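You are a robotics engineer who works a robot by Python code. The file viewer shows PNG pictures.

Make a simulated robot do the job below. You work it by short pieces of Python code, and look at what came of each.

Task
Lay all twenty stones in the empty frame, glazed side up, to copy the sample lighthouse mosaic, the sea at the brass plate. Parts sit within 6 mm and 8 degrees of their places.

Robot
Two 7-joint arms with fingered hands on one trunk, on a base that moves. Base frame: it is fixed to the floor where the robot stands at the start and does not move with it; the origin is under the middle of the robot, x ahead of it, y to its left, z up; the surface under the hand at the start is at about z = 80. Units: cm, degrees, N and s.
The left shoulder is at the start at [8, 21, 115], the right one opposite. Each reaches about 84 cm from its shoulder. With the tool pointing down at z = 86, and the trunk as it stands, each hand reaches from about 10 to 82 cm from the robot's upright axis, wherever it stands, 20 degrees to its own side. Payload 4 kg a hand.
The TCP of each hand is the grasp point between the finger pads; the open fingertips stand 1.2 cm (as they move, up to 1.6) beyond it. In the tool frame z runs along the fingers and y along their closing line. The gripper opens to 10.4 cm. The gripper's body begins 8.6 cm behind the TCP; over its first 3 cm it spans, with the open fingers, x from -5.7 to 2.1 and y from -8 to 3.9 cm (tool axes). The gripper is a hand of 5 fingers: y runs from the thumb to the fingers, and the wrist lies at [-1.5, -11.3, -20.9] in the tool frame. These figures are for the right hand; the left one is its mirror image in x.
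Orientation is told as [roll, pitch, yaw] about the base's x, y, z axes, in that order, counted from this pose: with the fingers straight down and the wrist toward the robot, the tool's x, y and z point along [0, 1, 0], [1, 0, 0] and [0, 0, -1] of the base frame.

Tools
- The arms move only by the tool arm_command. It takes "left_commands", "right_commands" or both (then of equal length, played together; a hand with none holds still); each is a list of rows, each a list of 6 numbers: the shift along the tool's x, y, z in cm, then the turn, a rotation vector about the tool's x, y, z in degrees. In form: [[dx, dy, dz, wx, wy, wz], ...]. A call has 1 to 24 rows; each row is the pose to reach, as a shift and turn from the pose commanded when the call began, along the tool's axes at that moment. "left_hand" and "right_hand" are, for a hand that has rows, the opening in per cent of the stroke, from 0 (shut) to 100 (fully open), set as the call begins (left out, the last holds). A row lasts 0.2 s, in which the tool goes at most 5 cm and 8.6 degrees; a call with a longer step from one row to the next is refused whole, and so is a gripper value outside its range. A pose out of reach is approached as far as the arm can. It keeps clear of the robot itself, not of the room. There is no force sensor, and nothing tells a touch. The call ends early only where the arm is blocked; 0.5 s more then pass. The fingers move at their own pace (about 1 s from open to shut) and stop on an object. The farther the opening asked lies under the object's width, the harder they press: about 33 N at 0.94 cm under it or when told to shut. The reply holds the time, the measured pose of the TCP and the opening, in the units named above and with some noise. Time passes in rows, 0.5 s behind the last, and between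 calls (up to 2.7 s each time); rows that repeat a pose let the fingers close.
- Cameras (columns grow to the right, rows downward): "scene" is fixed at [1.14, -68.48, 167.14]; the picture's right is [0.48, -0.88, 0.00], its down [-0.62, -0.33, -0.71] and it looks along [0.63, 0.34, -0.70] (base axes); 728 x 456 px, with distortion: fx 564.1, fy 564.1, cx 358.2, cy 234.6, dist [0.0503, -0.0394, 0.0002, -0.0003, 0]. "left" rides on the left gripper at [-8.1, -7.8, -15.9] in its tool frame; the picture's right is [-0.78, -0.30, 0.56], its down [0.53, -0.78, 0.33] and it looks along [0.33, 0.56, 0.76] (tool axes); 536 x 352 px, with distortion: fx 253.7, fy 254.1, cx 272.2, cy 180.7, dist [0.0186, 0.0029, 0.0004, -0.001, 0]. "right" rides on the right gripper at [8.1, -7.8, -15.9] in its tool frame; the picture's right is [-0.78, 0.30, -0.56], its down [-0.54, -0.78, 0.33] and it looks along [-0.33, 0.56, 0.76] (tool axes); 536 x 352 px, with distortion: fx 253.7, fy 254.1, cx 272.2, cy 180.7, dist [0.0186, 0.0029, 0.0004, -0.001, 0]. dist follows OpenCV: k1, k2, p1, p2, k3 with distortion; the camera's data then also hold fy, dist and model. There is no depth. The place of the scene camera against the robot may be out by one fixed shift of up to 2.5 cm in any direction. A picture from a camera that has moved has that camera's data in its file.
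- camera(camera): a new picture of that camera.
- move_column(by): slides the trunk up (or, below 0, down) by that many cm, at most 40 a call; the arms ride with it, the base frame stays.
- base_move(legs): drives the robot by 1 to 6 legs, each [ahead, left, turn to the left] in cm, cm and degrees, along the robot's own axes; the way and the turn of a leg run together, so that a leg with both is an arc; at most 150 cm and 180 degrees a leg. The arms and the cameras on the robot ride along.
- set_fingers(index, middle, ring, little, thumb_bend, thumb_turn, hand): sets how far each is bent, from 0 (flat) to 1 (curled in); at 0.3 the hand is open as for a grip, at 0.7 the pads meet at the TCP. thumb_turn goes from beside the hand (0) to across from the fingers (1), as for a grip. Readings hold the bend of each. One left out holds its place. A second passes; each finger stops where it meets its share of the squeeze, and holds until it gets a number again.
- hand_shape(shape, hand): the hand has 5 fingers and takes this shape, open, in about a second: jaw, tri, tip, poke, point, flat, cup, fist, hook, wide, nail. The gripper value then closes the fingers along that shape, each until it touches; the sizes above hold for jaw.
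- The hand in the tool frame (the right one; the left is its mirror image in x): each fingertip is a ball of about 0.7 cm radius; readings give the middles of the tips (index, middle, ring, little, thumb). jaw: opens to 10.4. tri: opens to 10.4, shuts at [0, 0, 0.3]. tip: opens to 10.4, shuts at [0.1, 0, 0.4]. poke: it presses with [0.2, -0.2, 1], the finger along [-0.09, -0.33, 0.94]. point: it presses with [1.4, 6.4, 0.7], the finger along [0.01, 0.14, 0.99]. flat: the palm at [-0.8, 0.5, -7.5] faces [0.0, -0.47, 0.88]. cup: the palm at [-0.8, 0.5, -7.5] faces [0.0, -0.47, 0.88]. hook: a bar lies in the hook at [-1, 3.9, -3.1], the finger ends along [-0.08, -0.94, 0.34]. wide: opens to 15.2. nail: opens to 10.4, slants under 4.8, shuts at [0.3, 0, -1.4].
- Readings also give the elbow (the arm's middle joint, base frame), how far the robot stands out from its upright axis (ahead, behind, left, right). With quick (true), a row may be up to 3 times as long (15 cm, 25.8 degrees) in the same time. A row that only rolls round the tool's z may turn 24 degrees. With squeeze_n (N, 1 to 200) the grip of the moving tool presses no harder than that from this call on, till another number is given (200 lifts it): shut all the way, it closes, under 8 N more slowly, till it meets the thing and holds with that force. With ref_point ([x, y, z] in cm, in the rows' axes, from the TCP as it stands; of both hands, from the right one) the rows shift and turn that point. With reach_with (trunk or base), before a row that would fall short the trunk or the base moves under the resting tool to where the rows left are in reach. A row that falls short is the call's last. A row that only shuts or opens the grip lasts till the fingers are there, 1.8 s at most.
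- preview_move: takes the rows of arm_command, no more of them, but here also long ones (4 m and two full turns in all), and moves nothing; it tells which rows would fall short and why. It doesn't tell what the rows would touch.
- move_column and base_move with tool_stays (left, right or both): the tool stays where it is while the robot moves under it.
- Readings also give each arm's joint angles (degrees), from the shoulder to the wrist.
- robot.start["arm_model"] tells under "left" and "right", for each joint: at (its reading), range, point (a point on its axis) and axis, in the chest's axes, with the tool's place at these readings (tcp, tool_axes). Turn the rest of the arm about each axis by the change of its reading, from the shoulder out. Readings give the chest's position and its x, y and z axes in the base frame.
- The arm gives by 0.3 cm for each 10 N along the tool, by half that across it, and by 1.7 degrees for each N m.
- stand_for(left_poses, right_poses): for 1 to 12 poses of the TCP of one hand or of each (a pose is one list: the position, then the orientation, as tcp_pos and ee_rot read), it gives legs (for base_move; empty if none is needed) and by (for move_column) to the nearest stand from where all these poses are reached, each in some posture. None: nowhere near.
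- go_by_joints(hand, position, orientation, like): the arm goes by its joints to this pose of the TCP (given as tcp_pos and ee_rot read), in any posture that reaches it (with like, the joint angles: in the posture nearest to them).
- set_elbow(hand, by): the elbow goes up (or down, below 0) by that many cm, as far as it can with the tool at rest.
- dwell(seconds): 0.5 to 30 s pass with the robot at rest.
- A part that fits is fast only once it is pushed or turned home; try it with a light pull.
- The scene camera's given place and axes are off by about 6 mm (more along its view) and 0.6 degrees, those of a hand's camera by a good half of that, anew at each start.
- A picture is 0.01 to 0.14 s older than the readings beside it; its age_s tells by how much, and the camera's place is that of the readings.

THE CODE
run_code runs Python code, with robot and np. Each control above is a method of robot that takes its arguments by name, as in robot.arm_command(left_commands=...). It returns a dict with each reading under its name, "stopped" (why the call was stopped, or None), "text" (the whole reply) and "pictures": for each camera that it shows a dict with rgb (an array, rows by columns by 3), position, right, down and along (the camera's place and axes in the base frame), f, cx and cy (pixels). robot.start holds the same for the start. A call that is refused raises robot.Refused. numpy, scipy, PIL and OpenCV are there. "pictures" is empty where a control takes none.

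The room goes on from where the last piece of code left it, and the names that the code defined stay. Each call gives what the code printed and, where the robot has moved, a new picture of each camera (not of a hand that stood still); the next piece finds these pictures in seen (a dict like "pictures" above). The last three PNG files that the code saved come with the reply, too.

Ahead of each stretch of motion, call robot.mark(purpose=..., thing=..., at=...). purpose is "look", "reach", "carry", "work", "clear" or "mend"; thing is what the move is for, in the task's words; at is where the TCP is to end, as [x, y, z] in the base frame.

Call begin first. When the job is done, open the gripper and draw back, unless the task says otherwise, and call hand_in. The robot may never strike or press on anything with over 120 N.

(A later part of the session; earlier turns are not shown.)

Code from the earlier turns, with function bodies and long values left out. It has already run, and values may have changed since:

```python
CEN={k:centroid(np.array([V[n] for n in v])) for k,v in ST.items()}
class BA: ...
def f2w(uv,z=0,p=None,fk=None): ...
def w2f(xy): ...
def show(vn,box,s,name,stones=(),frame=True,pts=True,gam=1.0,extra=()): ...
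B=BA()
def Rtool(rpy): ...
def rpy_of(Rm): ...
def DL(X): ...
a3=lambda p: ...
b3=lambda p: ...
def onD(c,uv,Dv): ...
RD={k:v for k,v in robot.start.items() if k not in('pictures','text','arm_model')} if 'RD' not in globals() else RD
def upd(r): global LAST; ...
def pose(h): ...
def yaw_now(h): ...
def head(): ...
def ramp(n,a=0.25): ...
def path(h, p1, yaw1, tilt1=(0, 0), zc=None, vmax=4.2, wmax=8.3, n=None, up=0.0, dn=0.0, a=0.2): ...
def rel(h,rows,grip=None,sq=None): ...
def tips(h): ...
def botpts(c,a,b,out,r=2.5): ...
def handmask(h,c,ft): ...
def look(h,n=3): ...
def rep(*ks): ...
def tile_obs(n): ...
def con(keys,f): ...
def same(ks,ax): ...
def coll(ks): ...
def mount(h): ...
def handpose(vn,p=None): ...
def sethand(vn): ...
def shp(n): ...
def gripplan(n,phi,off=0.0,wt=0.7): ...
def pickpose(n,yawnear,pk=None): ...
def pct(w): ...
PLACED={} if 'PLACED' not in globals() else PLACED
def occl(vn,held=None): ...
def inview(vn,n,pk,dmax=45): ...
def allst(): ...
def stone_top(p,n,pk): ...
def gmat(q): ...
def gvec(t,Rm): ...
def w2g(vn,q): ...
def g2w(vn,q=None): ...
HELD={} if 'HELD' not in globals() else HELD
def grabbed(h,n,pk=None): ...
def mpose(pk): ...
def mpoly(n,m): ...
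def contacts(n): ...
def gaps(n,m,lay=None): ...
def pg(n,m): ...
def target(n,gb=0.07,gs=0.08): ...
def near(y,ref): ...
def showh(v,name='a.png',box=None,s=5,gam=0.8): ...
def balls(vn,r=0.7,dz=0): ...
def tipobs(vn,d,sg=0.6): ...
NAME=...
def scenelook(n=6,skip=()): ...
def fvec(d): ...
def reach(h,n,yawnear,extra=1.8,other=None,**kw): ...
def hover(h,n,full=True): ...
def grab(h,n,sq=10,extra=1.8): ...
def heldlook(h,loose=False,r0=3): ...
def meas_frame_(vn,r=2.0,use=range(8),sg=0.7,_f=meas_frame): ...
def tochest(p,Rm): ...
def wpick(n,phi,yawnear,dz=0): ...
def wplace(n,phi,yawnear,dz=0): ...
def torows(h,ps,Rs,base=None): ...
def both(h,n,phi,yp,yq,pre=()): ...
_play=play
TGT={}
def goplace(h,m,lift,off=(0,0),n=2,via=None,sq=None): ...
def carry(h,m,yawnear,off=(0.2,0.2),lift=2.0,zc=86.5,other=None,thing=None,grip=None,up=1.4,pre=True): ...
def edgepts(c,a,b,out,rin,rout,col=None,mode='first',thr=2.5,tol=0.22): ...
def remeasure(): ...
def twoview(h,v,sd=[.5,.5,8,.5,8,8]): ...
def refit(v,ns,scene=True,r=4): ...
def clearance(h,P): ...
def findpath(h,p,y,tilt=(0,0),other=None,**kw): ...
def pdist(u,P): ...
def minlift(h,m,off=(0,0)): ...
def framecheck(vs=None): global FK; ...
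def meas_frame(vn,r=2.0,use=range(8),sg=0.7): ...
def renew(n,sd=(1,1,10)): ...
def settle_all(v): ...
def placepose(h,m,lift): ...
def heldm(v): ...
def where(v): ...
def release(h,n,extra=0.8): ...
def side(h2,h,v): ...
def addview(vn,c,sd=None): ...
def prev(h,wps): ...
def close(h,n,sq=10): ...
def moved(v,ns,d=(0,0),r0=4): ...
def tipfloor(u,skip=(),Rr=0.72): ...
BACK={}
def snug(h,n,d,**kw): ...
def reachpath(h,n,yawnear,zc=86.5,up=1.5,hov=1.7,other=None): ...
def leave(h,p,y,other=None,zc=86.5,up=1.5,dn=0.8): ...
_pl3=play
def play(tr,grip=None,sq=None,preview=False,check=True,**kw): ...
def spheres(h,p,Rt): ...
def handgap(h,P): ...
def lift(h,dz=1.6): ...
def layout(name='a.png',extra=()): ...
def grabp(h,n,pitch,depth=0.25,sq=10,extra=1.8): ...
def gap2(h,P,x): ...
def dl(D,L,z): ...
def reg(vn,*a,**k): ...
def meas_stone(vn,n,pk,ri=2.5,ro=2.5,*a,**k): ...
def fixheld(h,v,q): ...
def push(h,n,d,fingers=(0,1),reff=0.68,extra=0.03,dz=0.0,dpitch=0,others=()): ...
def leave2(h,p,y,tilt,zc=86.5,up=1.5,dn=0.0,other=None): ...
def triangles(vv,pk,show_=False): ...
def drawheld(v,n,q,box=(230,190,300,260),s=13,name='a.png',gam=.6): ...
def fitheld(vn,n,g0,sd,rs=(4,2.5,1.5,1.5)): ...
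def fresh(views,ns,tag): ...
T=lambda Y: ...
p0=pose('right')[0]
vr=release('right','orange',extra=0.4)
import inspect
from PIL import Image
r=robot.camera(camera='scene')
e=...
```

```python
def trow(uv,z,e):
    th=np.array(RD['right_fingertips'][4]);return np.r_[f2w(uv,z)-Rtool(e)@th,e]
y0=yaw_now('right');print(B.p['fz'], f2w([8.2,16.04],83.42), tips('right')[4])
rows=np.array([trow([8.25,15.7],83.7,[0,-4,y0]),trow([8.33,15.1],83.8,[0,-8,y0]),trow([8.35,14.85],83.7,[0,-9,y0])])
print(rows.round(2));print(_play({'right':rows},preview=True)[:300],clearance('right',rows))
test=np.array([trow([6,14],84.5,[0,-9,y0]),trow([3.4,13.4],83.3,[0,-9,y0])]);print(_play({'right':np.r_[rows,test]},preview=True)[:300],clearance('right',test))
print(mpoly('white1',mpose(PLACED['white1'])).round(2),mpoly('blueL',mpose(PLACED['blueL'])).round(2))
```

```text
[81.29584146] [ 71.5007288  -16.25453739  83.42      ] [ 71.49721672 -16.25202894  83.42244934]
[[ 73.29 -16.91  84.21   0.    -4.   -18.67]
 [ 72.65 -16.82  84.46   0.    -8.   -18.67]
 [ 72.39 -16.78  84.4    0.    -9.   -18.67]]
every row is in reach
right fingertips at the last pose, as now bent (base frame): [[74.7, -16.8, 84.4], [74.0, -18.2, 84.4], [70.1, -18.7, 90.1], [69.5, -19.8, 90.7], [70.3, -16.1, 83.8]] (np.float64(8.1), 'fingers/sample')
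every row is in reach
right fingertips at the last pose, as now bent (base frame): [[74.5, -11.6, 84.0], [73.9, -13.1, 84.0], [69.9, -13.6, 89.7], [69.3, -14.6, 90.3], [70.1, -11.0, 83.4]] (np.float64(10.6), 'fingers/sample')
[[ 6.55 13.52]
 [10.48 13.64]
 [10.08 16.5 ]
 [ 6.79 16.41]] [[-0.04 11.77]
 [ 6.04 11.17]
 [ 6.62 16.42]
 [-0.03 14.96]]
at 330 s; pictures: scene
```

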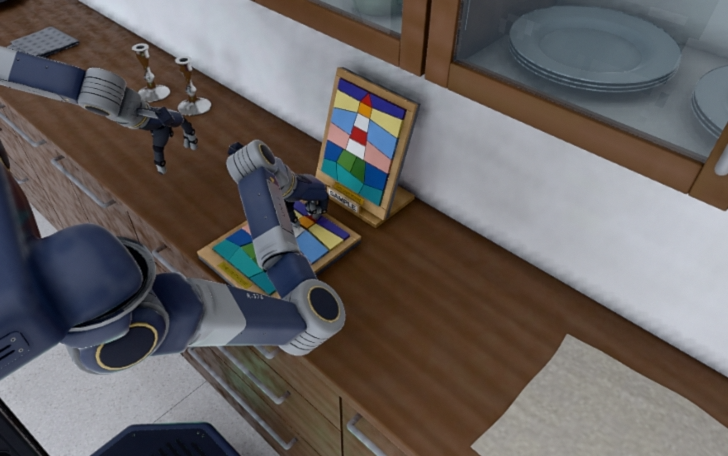

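```python
rows=np.array([trow([8.22,16.0],83.85,[0,-3,y0]),trow([8.3,15.4],83.95,[0,-7,y0]),trow([8.35,14.9],83.75,[0,-9,y0])])
robot.mark(purpose='reach',thing=NAME['white1'],at=rows[-1][:3].round(2).tolist())
TGT.pop('right',None);r=play({'right':rows},sq=30,check=False);TGT.pop('right',None)
print(np.round([np.r_[w2f(t)[:2],t[2]] for t in tips('right')],2))
v=look('right');reg(v);sethand(v)
print(np.round([np.r_[w2f(t)[:2],t[2]] for t in tips('right')],2))
showh(v,'a.png')
```

```text
right at [ 72.45 -16.88  84.32] [  0.3  -9.1 -18.6] err [ 0.01 -0.09 -0.13] [ 0.25 -0.19  0.11] w 2.85 rows 3
[[ 7.93 19.19 84.18]
 [ 9.46 19.01 84.19]
 [10.99 15.36 89.68]
 [12.16 15.1  90.31]
 [ 8.48 14.94 83.63]]
R_192 stones ['pinkL', 'blueL', 'blueR', 'red', 'white1', 'indigoL', 'yellowL', 'roof', 'orange'] res (0.2634815957566805, 1168) v [ 0.02 -0.02 -0.01 -0.06  0.02 -0.02]
hand by picture [ 72.39 -16.87  84.41] [  0.18  -9.07 -18.64] minus reading [-0.06  0.01  0.09] [-0.1   0.07 -0.06]
[[ 7.94 19.13 84.27]
 [ 9.47 18.95 84.29]
 [10.98 15.29 89.78]
 [12.16 15.04 90.41]
 [ 8.48 14.88 83.72]]
at 331 s; pictures: scene, right, a.png
```

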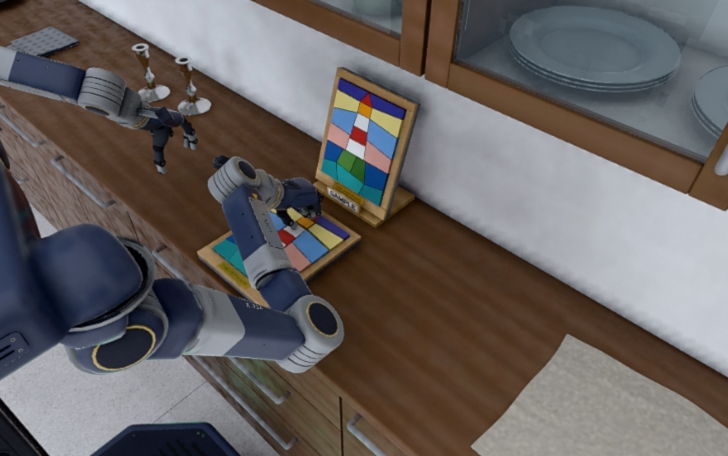

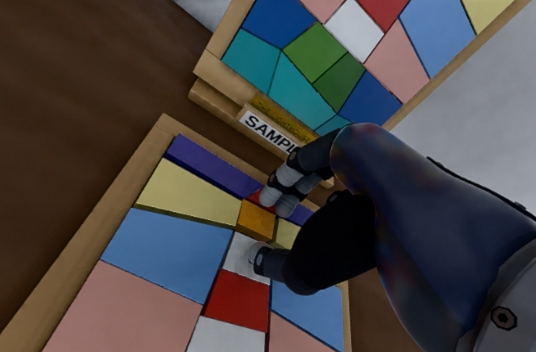

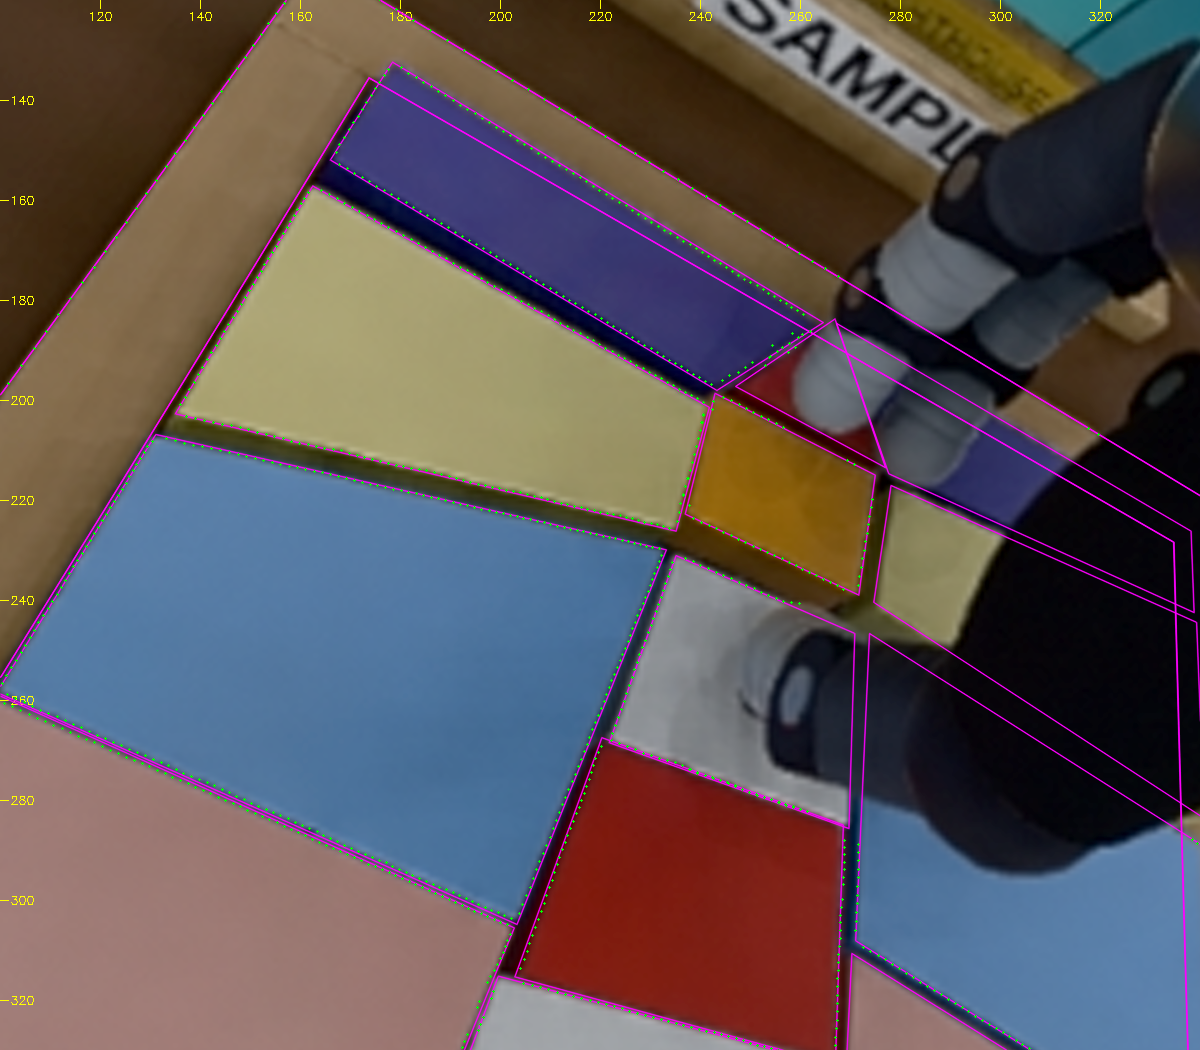

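```python
def slide(n,dz,d):
    p0=pose('right')[0];e=np.r_[RD['right_ee_rot'][:2],yaw_now('right')];d=np.array(d,float)
    rows=np.array([np.r_[p0+np.r_[fvec(d*s),dz*z],e] for s,z in[(0,.65),(0.03,1),(.45,1),(.85,1),(1,1)]])
    robot.mark(purpose='work',thing=NAME[n],at=rows[-1][:3].round(2).tolist());TGT.pop('right',None);r=play({'right':rows},sq=30,check=False);TGT.pop('right',None)
    print(np.round([np.r_[w2f(t)[:2],t[2]] for t in tips('right')],2)[[0,1,4]],RD['right_fingertips'][4],RD['right_bend'])
    return look('right')
v=slide('white1',-0.58,(-0.03,0.45))
moved(v,['white1'],(0,0.25))
print(np.round([np.r_[w2f(t)[:2],t[2]] for t in tips('right')],2)[[0,1,4]])
showh(v,'a.png')
```

```text
right at [ 72.63 -16.73  84.21] [  0.3  -8.9 -18.5] err [-0.2   0.22  0.38] [0.17 0.12 0.16] w 2.58 rows 5
[[ 7.73 19.33 84.07]
 [ 9.26 19.15 84.08]
 [ 8.28 15.1  83.46]] [-0.06, -2.24, 0.41] [0.6, 0.6, 0.95, 0.97, 0.6, 1.0]
R_193 stones ['pinkL', 'blueL', 'blueR', 'red', 'white1', 'indigoL', 'yellowL', 'roof', 'orange'] res (0.23500001849139404, 1167) v [-0.02 -0.1  -0.08  0.03  0.04  0.05]
hand by picture [ 72.63 -16.85  84.22] [  0.32  -8.86 -18.52] minus reading [ 0.   -0.12  0.01] [ 0.03  0.04 -0.02]
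white1 off [-0.04 -0.41  1.78] B:red(0.02,0.04) R:blueR(0.23,0.31) T:orange(0.60,0.64) L:blueL(0.14,0.23)
[[ 7.85 19.36 84.08]
 [ 9.38 19.18 84.09]
 [ 8.4  15.13 83.47]]
at 332 s; pictures: scene, a.png
```

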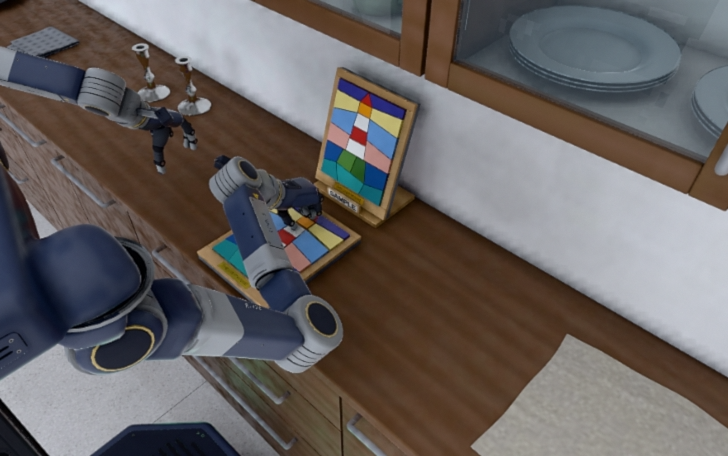

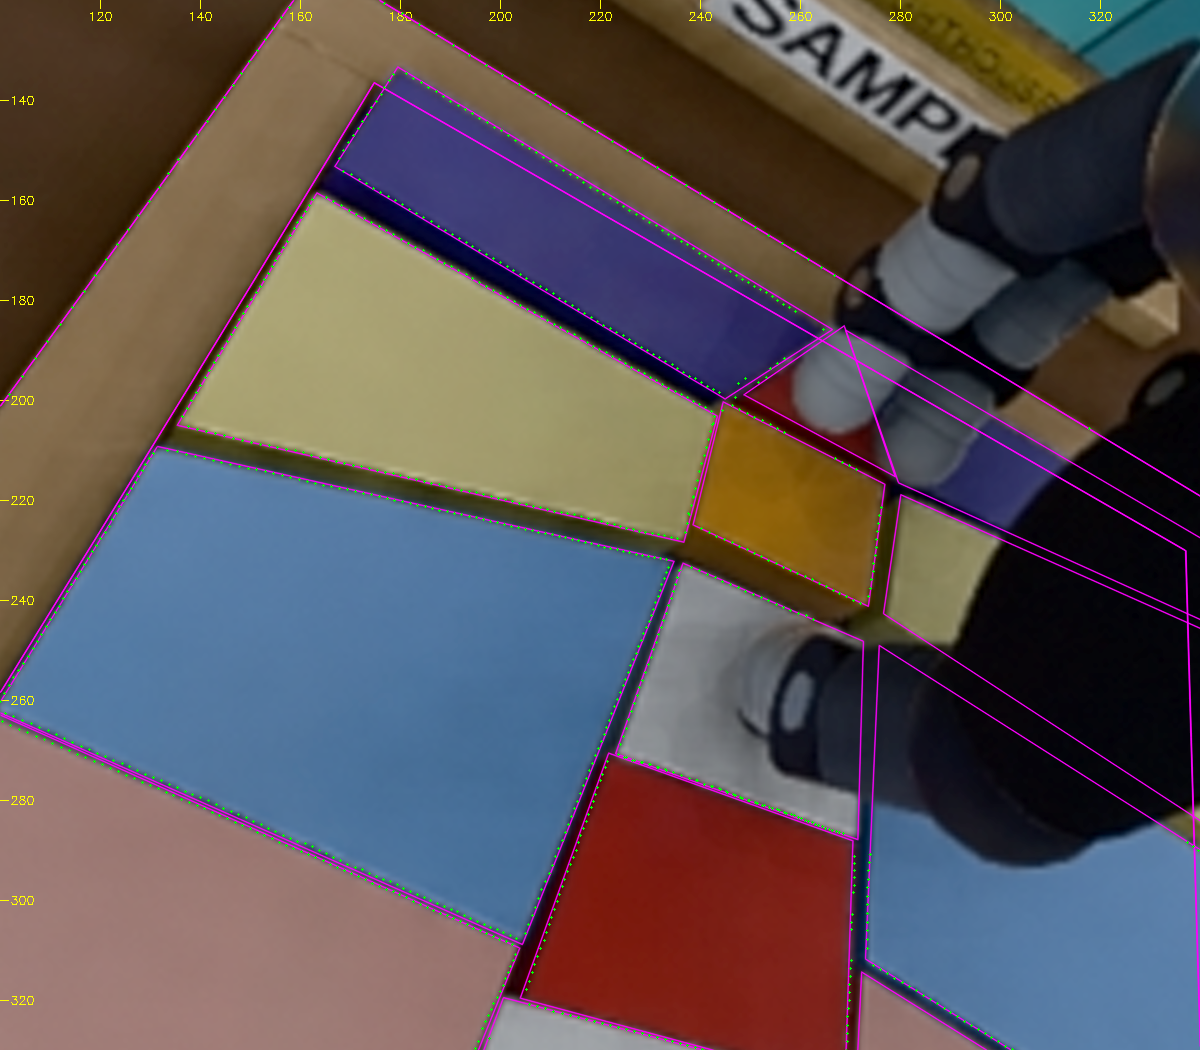

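```python
p0=pose('right')[0];e=np.r_[RD['right_ee_rot'][:2],yaw_now('right')]
rows=np.array([np.r_[p0+np.r_[fvec(np.array([0,d])),z],e] for d,z in[(.12,.08),(.24,.14)]])
robot.mark(purpose='work',thing=NAME['white1'],at=rows[-1][:3].round(2).tolist());TGT.pop('right',None);r=play({'right':rows},sq=30,check=False);TGT.pop('right',None)
v=look('right');moved(v,['white1'],(0,0.15))
print(np.round([np.r_[w2f(t)[:2],t[2]] for t in tips('right')],2)[[0,1,4]])
showh(v,'a.png')
```

```text
right at [ 73.09 -16.95  84.16] [  0.2  -9.  -18.5] err [ 0.23 -0.04 -0.2 ] [-0.16 -0.1   0.  ] w 2.63 rows 2
R_194 stones ['pinkL', 'blueL', 'blueR', 'red', 'white1', 'indigoL', 'yellowL', 'orange'] res (0.25505301865248486, 1149) v [-0.01  0.02  0.04 -0.05  0.05 -0.03]
hand by picture [ 73.09 -16.93  84.11] [  0.24  -8.85 -18.58] minus reading [-0.    0.02 -0.05] [ 0.08  0.14 -0.07]
white1 off [-0.04 -0.4   1.53] B:red(0.04,0.04) R:blueR(0.23,0.30) T:orange(0.59,0.63) L:blueL(0.15,0.22)
[[ 7.82 19.82 83.97]
 [ 9.35 19.64 83.98]
 [ 8.28 15.77 83.49]]
at 333 s; pictures: scene, right, a.png
```

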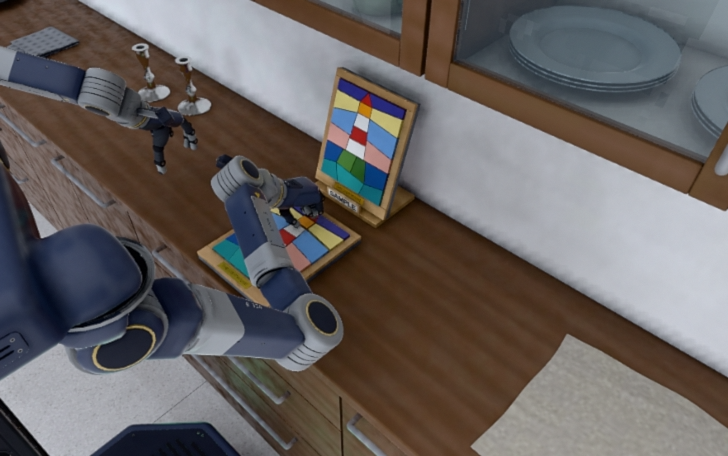

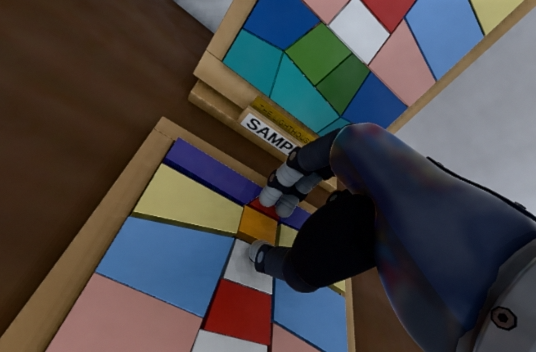

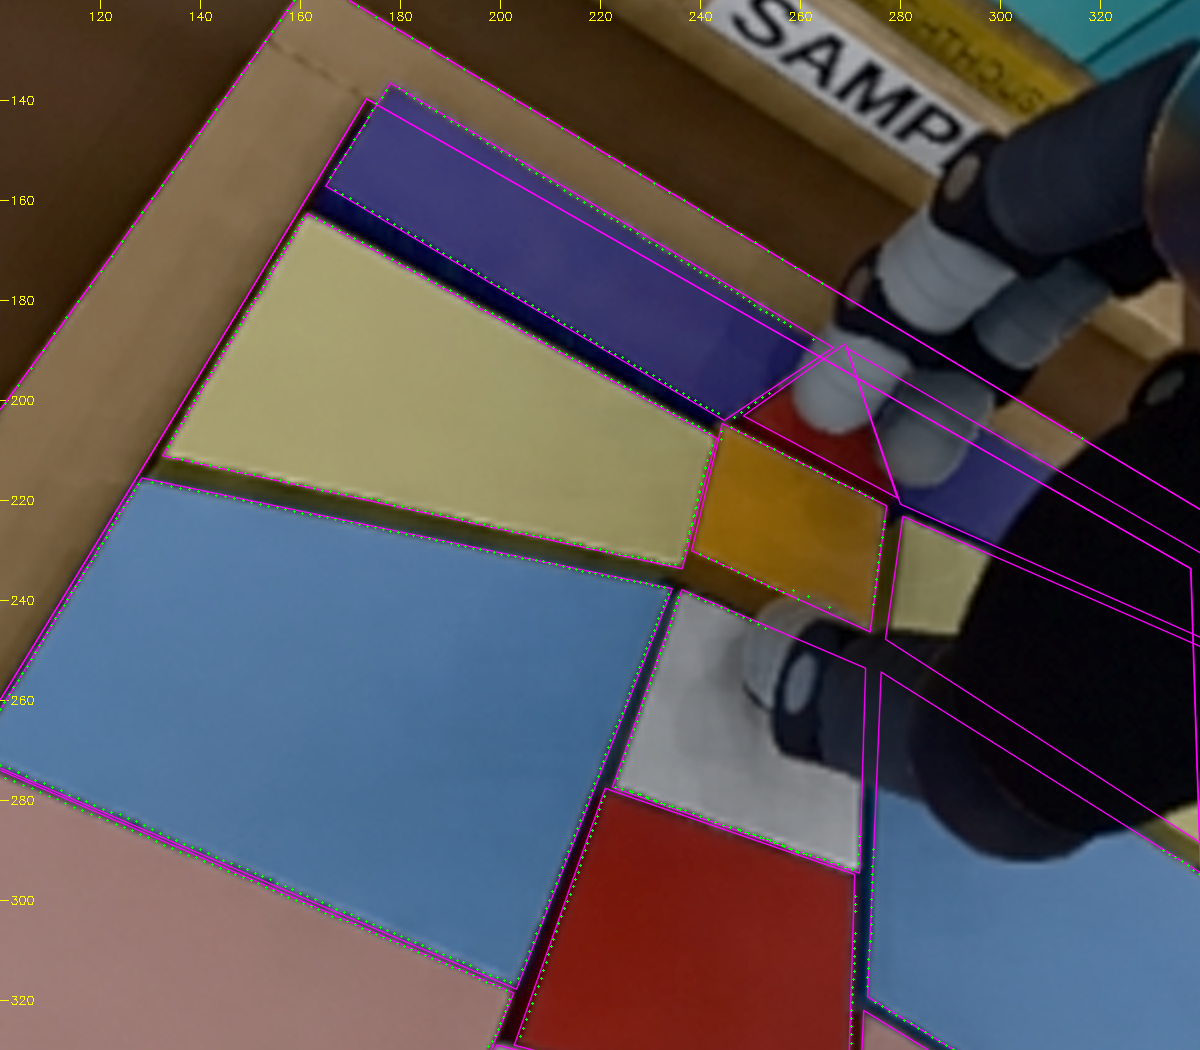

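```python
for n in ['tealL','tealM','dblueL','greenL','pinkL','white2','blueL','red','yellowL','indigoL']:
    pg(n,mpose(PLACED[n]))
for n in ['tealL','dblueL','pinkL','blueL','yellowL']:print(n,mpoly(n,mpose(PLACED[n])).round(2).tolist())
import matplotlib;matplotlib.use('Agg')
import matplotlib.pyplot as plt
fig,ax=plt.subplots(figsize=(9,11))
for n in PLACED:
    P=mpoly(n,mpose(PLACED[n]));ax.fill(P[:,0],P[:,1],alpha=.4);Q=mpoly(n,np.r_[CEN[n],0]);ax.plot(*np.r_[Q,Q[:1]].T,'k',lw=.5);ax.text(*CEN[n],n,ha='center')
ax.set_aspect('equal');ax.grid(alpha=.3);plt.tight_layout();plt.savefig('/tmp/p.png',dpi=100)
print({k:np.round(v,3) for k,v in B.p.items() if not k.startswith('v_') and not any(n in k for n in PLACED) and len(k)<8 and not k[0].isdigit()}.keys())
```

```text
tealL off [ 0.05 -0.07 -0.08] B:rim(0.03,0.01) R:tealM(0.08,0.10) T:dblueL(0.04,0.07) L:rim(0.19,0.19)
tealM off [-0.03 -0.07  0.02] B:rim(0.01,0.01) R:tealR(0.23,0.23) T:greenL(0.11,0.04) T:greenR(-0.02,-0.03) L:tealL(0.10,0.08)
dblueL off [-0.06 -0.17 -0.16] B:tealL(0.07,0.05) R:greenL(0.41,0.33) T:pinkL(-0.01,0.01) L:rim(0.08,0.07)
greenL off [ 0.18 -0.16  1.06] B:tealM(0.05,0.11) R:greenR(0.11,0.18) T:pinkL(-0.01,0.01) T:white2(0.10,0.07) L:dblueL(0.33,0.41)
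pinkL off [-0.1  -0.33 -0.33] B:dblueL(0.01,-0.01) B:greenL(0.02,0.00) R:white2(0.14,0.04) R:red(0.24,0.22) T:blueL(0.04,0.02) L:rim(0.06,0.03)
white2 off [-0.15 -0.19  1.56] B:greenL(0.07,0.10) B:greenR(0.19,0.25) R:pinkR(0.26,0.34) T:red(0.02,0.04) L:pinkL(0.04,0.13)
blueL off [-0.09 -0.46 -0.03] B:pinkL(0.02,0.04) R:red(0.20,0.14) R:white1(0.22,0.15) T:yellowL(0.33,0.31) L:rim(0.05,0.05)
red off [-0.05 -0.3   1.55] B:white2(0.04,0.02) R:pinkR(0.18,0.22) R:blueR(0.27,0.31) T:white1(0.04,0.04) L:pinkL(0.21,0.23) L:blueL(0.13,0.20)
yellowL off [-0.03 -0.29  0.14] B:blueL(0.32,0.33) R:orange(0.08,0.04) T:indigoL(0.37,0.55) L:rim(0.11,0.11)
indigoL off [ 0.01  0.01 -1.2 ] B:yellowL(0.55,0.37) R:roof(0.12,0.06) T:rim(0.18,0.01) L:rim(0.17,0.13)
tealL [[0.11, -0.03], [5.42, -0.06], [3.96, 3.98], [0.1, 3.19]]
dblueL [[-0.01, 3.23], [3.86, 4.0], [5.03, 7.69], [-0.0, 7.69]]
pinkL [[-0.05, 7.7], [5.61, 7.67], [6.02, 11.13], [-0.03, 11.75]]
blueL [[-0.04, 11.77], [6.04, 11.17], [6.62, 16.42], [-0.03, 14.96]]
yellowL [[0.03, 15.3], [6.69, 16.77], [6.7, 19.05], [0.02, 19.24]]
Traceback (most recent call last):
  File "code208", line 4, in <module>
    import matplotlib;matplotlib.use('Agg')
    ^^^^^^^^^^^^^^^^^
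ModuleNotFoundError: No module named 'matplotlib'
at 333 s; pictures: none, as the robot has not moved
```

```python
print(pct(7.5))
y0=yaw_now('right');e=[0,-9,y0]
th=np.array([0,-4.5,0.33]);pT=f2w([2.35,-1.3],83.45)-Rtool(e)@th
P=findpath('right',pT,y0,(0,-9),zc=86.0,up=1.0,dn=0.8,vmax=3.6)
print(P.round(2),clearance('right',P))
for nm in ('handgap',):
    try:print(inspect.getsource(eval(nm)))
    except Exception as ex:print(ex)
```

```text
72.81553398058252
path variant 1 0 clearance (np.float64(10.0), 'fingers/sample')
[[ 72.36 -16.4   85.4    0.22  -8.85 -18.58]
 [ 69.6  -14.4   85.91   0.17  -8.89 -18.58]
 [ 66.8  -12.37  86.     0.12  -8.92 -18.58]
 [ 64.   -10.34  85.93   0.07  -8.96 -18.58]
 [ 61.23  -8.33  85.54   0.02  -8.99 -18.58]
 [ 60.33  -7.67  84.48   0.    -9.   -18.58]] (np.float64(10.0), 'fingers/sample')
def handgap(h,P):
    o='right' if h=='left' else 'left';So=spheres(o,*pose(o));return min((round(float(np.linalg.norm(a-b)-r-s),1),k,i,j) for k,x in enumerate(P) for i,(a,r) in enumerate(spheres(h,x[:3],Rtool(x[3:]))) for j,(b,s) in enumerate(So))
at 333 s; pictures: scene
```

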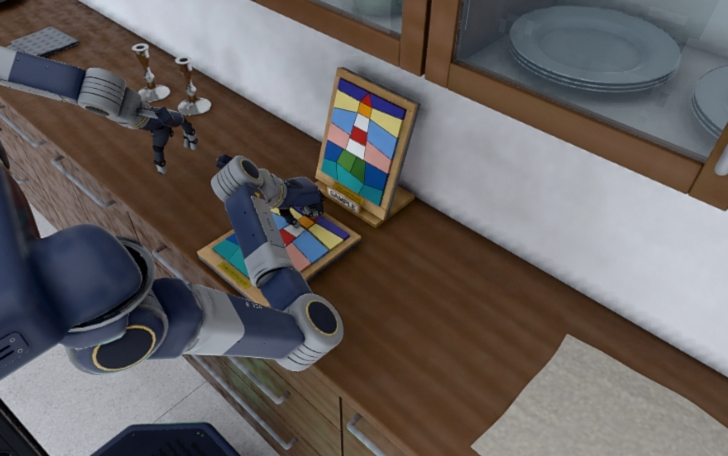

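```python
print(handgap('right',P))
assert handgap('right',P)[0]>1.5
p0=pose('right')[0];e0=np.r_[RD['right_ee_rot'][:2],yaw_now('right')]
rows=np.array([np.r_[p0+[0,0,1.1],e0]])
robot.mark(purpose='clear',thing=NAME['white1'],at=rows[-1][:3].round(2).tolist());TGT.pop('right',None);r=play({'right':rows},check=False);TGT.pop('right',None)
v=look('right');moved(v,['white1'],(0,0))
P=findpath('right',pT,y0,(0,-9),zc=86.0,up=0.0,dn=0.8,vmax=3.6);print(P.round(2))
robot.mark(purpose='reach',thing=NAME['tealL'],at=P[-1][:3].round(2).tolist())
r=play({'right':P},grip={'right':73},sq=30)
v=look('right');reg(v);sethand(v)
print(np.round([np.r_[w2f(t)[:2],t[2]] for t in tips('right')],2)[[0,1,4]])
showh(v,'a.png')
```

```text
(2.4, 2, 2, 2)
right at [ 73.15 -16.82  85.12] [  0.3  -9.  -18.6] err [ 0.06  0.11 -0.09] [ 0.01 -0.17 -0.01] w 2.72 rows 1
R_195 stones ['pinkL', 'blueL', 'blueR', 'red', 'white1', 'indigoL', 'yellowL', 'roof', 'orange'] res (0.2570109782637192, 1177) v [-0.01 -0.13  0.02  0.1   0.03 -0.03]
hand by picture [ 73.08 -16.82  85.12] [  0.18  -9.02 -18.55] minus reading [-0.07 -0.    0.  ] [-0.12  0.02  0.03]
white1 off [-0.04 -0.41  1.67] B:red(0.03,0.04) R:blueR(0.22,0.30) T:orange(0.59,0.63) L:blueL(0.14,0.23)
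path variant 1 0 clearance (np.float64(10.8), 'fingers/sample')
[[ 71.65 -15.79  85.59   0.16  -9.02 -18.55]
 [ 69.03 -13.92  85.95   0.12  -9.02 -18.56]
 [ 66.39 -12.02  86.     0.08  -9.01 -18.56]
 [ 63.75 -10.13  85.91   0.05  -9.01 -18.57]
 [ 61.14  -8.25  85.52   0.01  -9.   -18.58]
 [ 60.33  -7.67  84.48   0.    -9.   -18.58]]
right at [60.31 -7.89 84.52] [ -0.1  -8.8 -18.5] err [-0.02 -0.22  0.04] [-0.03  0.22  0.06] w 7.49 rows 6
R_196 stones ['tealL', 'tealR', 'dblueL', 'greenL', 'pinkL', 'white2', 'blueL', 'indigoL', 'yellowL', 'roof', 'orange'] res (0.2888953235869872, 654) v [-0.01 -0.13  0.04  0.03  0.09  0.05]
hand by picture [60.3  -7.87 84.44] [ -0.1   -8.93 -18.56] minus reading [-0.01  0.02 -0.08] [-0.04 -0.12 -0.06]
[[ 2.45  7.59 84.67]
 [ 4.01  7.51 84.69]
 [ 2.54 -1.41 83.43]]
at 335 s; pictures: scene, right, a.png
```

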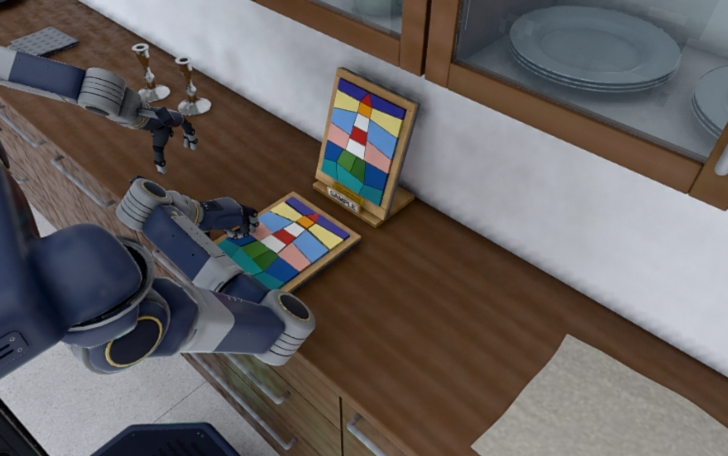

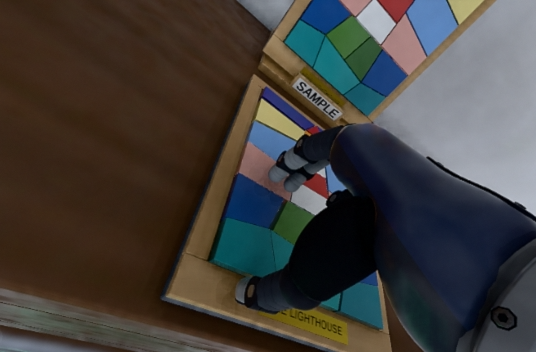

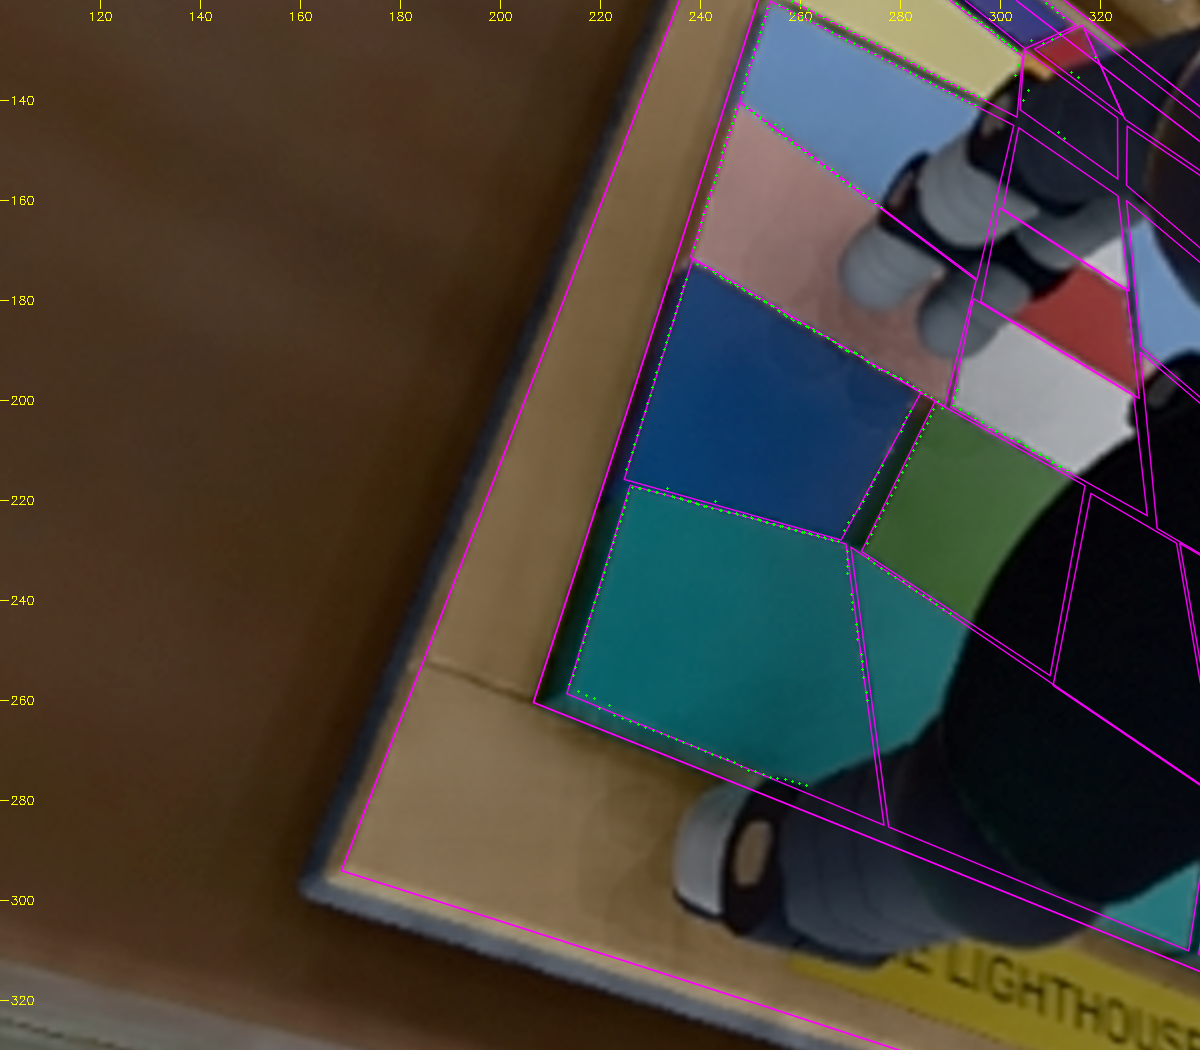

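```python
print({k:v.round(2) for k,v in B.p.items() if k in('fz','th','rim','rz','H','fdim','fh','sh')})
p0=pose('right')[0];e0=np.r_[RD['right_ee_rot'][:2],yaw_now('right')]
rows=np.array([np.r_[p0+np.r_[fvec(np.array([du,d])),z],e0] for du,d,z in[(-.05,.1,-.4),(-.1,.4,-.56),(-.1,.75,-.56),(-.1,1.03,-.56)]])
robot.mark(purpose='work',thing=NAME['tealL'],at=rows[-1][:3].round(2).tolist());TGT.pop('right',None);r=play({'right':rows},sq=30,check=False);TGT.pop('right',None)
v=look('right');col=['tealL','dblueL','pinkL','blueL'];moved(v,col,(0,0.15),r0=3)
print(np.round([np.r_[w2f(t)[:2],t[2]] for t in tips('right')],2)[[0,1,4]])
showh(v,'a.png',box=(150,80,370,330))
```

```text
{'fz': array([81.3]), 'rz': array([82.])}
right at [61.32 -7.83 83.96] [ -0.1  -8.6 -18.5] err [-0.    0.2   0.08] [0.1  0.31 0.06] w 7.48 rows 4
R_197 stones ['tealL', 'tealR', 'tealM', 'dblueL', 'pinkL', 'blueL', 'indigoL', 'yellowL', 'roof', 'orange'] res (0.21806864340143198, 601) v [-0.01 -0.06  0.05  0.02  0.06 -0.01]
hand by picture [61.28 -7.91 83.99] [ -0.17  -8.77 -18.48] minus reading [-0.04 -0.08  0.03] [-0.12 -0.14  0.01]
tealL off [ 0.06 -0.07  0.11] B:rim(0.02,0.01) R:tealM(0.06,0.09) T:dblueL(0.02,0.04) L:rim(0.19,0.21)
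dblueL off [-0.06 -0.21  0.13] B:tealL(0.04,0.02) R:greenL(0.40,0.34) T:pinkL(-0.01,0.00) L:rim(0.07,0.08)
pinkL off [-0.09 -0.36  0.07] B:dblueL(0.00,-0.01) B:greenL(0.01,-0.00) R:white2(0.12,0.05) R:red(0.24,0.22) T:blueL(0.09,0.04) L:rim(0.04,0.05)
blueL off [-0.11 -0.45  0.63] B:pinkL(0.04,0.09) R:red(0.20,0.16) R:white1(0.25,0.20) T:yellowL(0.27,0.33) L:rim(0.01,0.05)
[[ 2.24  8.54 84.2 ]
 [ 3.8   8.47 84.22]
 [ 2.3  -0.48 82.96]]
at 337 s; pictures: scene, right, a.png
```

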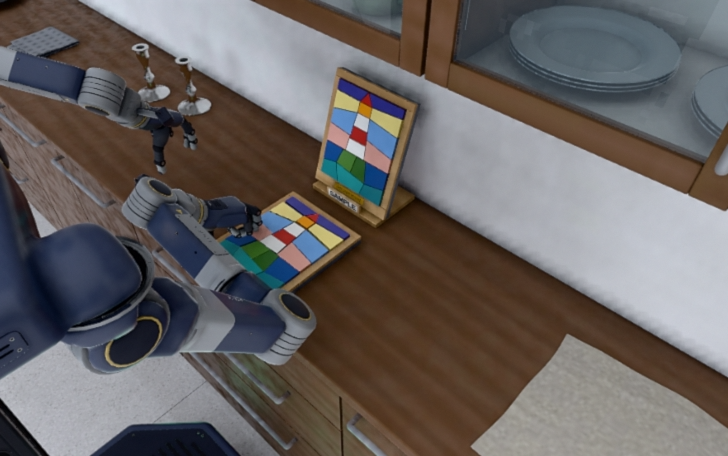

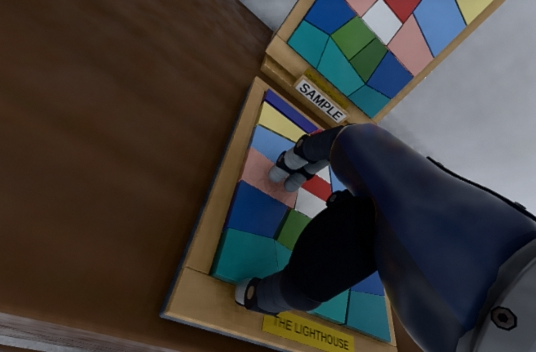

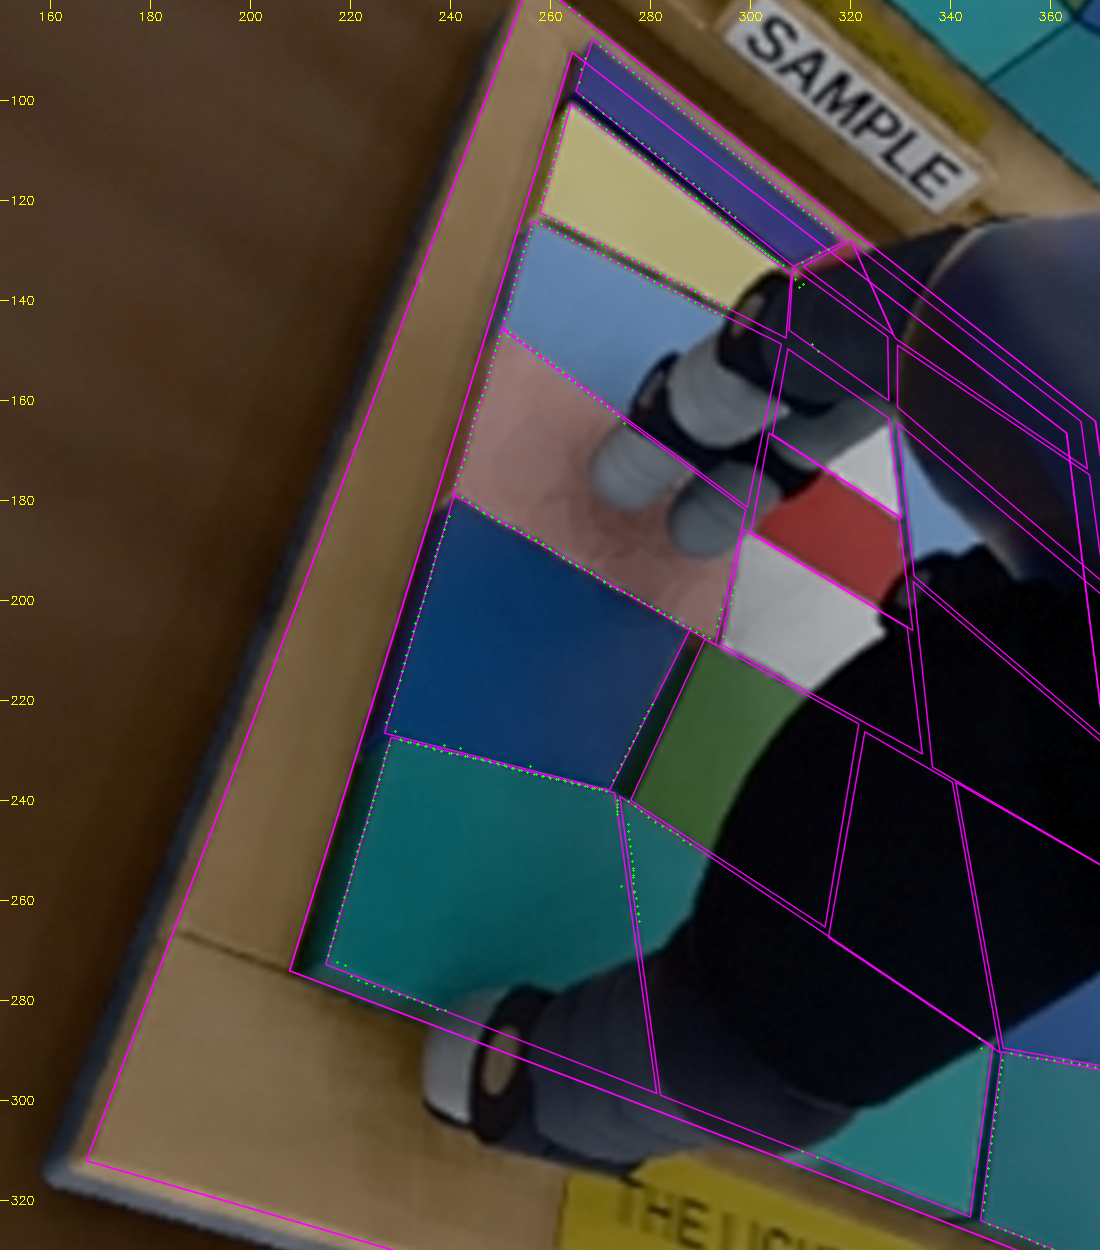

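```python
print(RD['right_fingertips'],RD['right_bend'])
p0=pose('right')[0];e0=np.r_[RD['right_ee_rot'][:2],yaw_now('right')]
rows=np.array([np.r_[p0+np.r_[fvec(np.array([du,d])),z],e0] for du,d,z in[(0,.15,-.04),(0,.3,-.05)]])
robot.mark(purpose='work',thing=NAME['tealL'],at=rows[-1][:3].round(2).tolist());TGT.pop('right',None);r=play({'right':rows},sq=30,check=False);TGT.pop('right',None)
v=look('right');moved(v,col,(0,0.15),r0=3)
print(np.round([np.r_[w2f(t)[:2],t[2]] for t in tips('right')],2)[[0,1,4]],RD['right_fingertips'][4])
showh(v,'a.png',box=(150,80,370,330))
```

```text
[[0.74, 4.42, 0.46], [-0.82, 4.46, 0.45], [-2.51, -0.71, -5.56], [-3.7, -0.78, -6.21], [0.04, -4.66, 0.32]] [0.41, 0.41, 0.95, 0.96, 0.42, 0.99]
right at [61.66 -8.12 84.  ] [ -0.1  -8.5 -18.5] err [ 0.09 -0.14  0.06] [ 0.15  0.23 -0.01] w 7.55 rows 2
R_198 stones ['tealL', 'tealR', 'tealM', 'dblueL', 'pinkL', 'blueL', 'indigoL', 'yellowL', 'roof', 'orange'] res (0.2531932086297227, 599) v [-0.08 -0.04  0.06  0.07 -0.06 -0.03]
hand by picture [61.57 -8.   84.  ] [ -0.08  -8.6  -18.46] minus reading [-0.09  0.12  0.  ] [-0.01 -0.1   0.05]
tealL off [0.06 0.1  0.1 ] B:rim(0.19,0.18) R:tealM(0.00,0.03) T:dblueL(-0.00,0.00) L:rim(0.20,0.21)
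dblueL off [-0.07 -0.07  0.24] B:tealL(0.00,-0.00) R:greenL(0.45,0.40) T:pinkL(-0.00,0.04) L:rim(0.05,0.07)
pinkL off [-0.08 -0.2  -0.19] B:dblueL(0.04,-0.00) B:greenL(0.15,0.14) R:white2(0.13,0.04) R:red(0.23,0.21) T:blueL(0.04,0.01) L:rim(0.07,0.05)
blueL off [-0.06 -0.34  0.14] B:pinkL(0.01,0.04) R:red(0.18,0.12) R:white1(0.22,0.14) T:yellowL(0.20,0.21) L:rim(0.07,0.08)
[[ 2.25  8.85 84.21]
 [ 3.81  8.77 84.23]
 [ 2.36 -0.33 82.99]] [-0.02, -4.8, 0.3]
at 338 s; pictures: scene, right, a.png
```

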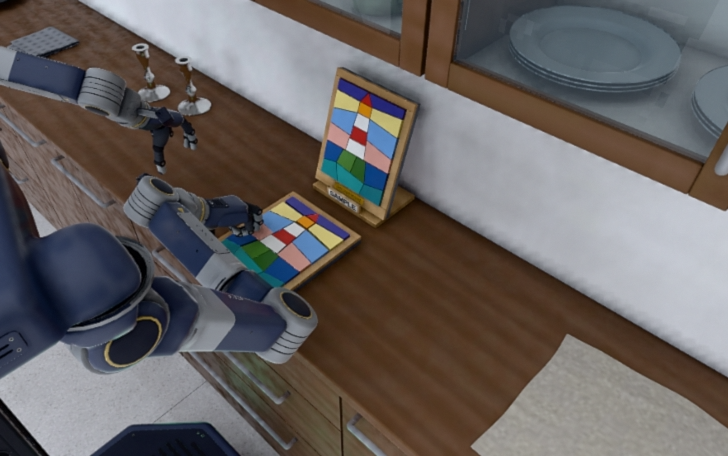

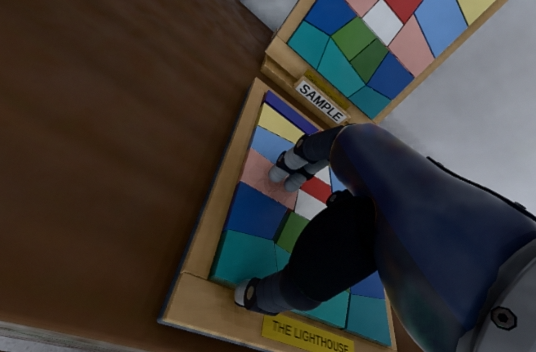

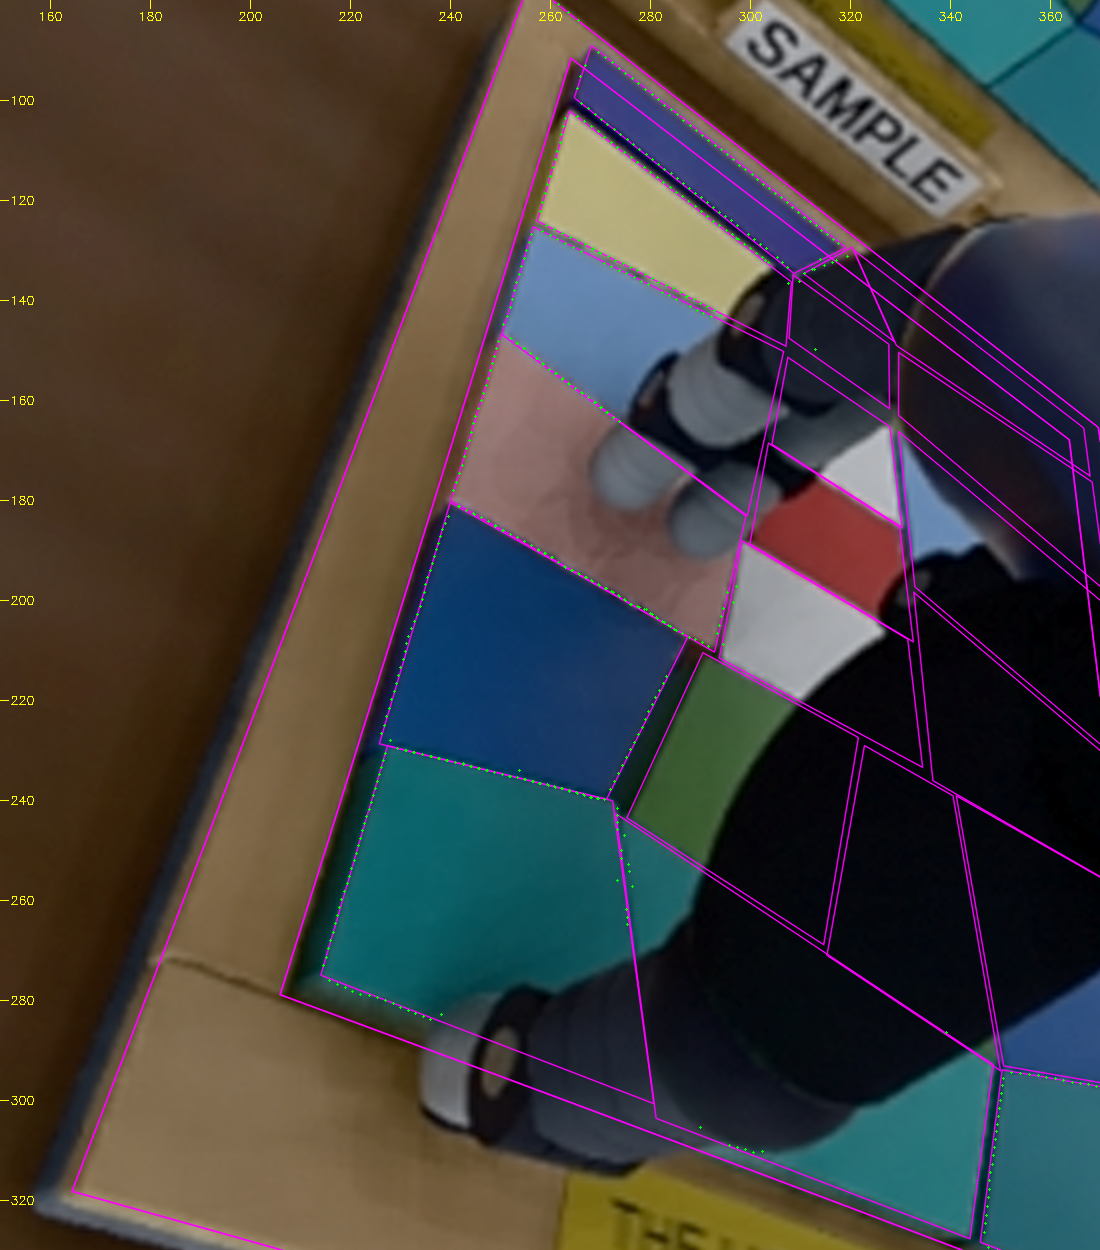

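```python
BACK['right']=np.r_[fvec(np.array([0,-0.6])),0.1]
P=leave2('right',dl(-4,-28,93),-16,(0,0),zc=91,up=1.8)
print(P.round(1),handgap('right',P),clearance('right',P))
assert handgap('right',P)[0]>1.5
robot.mark(purpose='clear',thing='the finished mosaic',at=P[-1][:3].round(2).tolist());TGT.pop('right',None)
r=play({'right':P},grip={'right':100})
vs=scenelook(8);v=look('right')
print(RD['right_grip_width'],RD['left_grip_width'])
```

```text
path variant 1 0 clearance (np.float64(11.5), 'wrist/cupboard')
[[ 61.   -7.8  84.2  -0.1  -8.6 -18.5]
 [ 61.   -7.8  85.6  -0.1  -8.6 -18.5]
 [ 60.8  -8.8  87.9  -0.1  -8.4 -18.4]
 [ 60.5 -11.1  90.5  -0.1  -7.8 -18.2]
 [ 59.9 -14.9  91.   -0.1  -6.8 -17.9]
 [ 59.2 -18.9  91.   -0.1  -5.8 -17.7]
 [ 58.6 -22.8  91.   -0.   -4.8 -17.4]
 [ 58.  -26.8  91.   -0.   -3.8 -17.1]
 [ 57.4 -30.7  91.   -0.   -2.8 -16.8]
 [ 56.7 -34.6  91.5  -0.   -1.8 -16.5]
 [ 56.2 -38.   92.2  -0.   -1.  -16.3]
 [ 55.8 -40.4  92.7  -0.   -0.4 -16.1]
 [ 55.6 -41.9  93.    0.    0.  -16. ]] (3.2, 3, 2, 2) (np.float64(11.5), 'wrist/cupboard')
right at [ 55.39 -41.77  92.75] [  0.3  -0.6 -16.1] err [-0.19  0.13 -0.25] [ 0.12 -0.66 -0.1 ] w 9.7 rows 13
9.7 8.27
at 342 s; pictures: scene, right
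```

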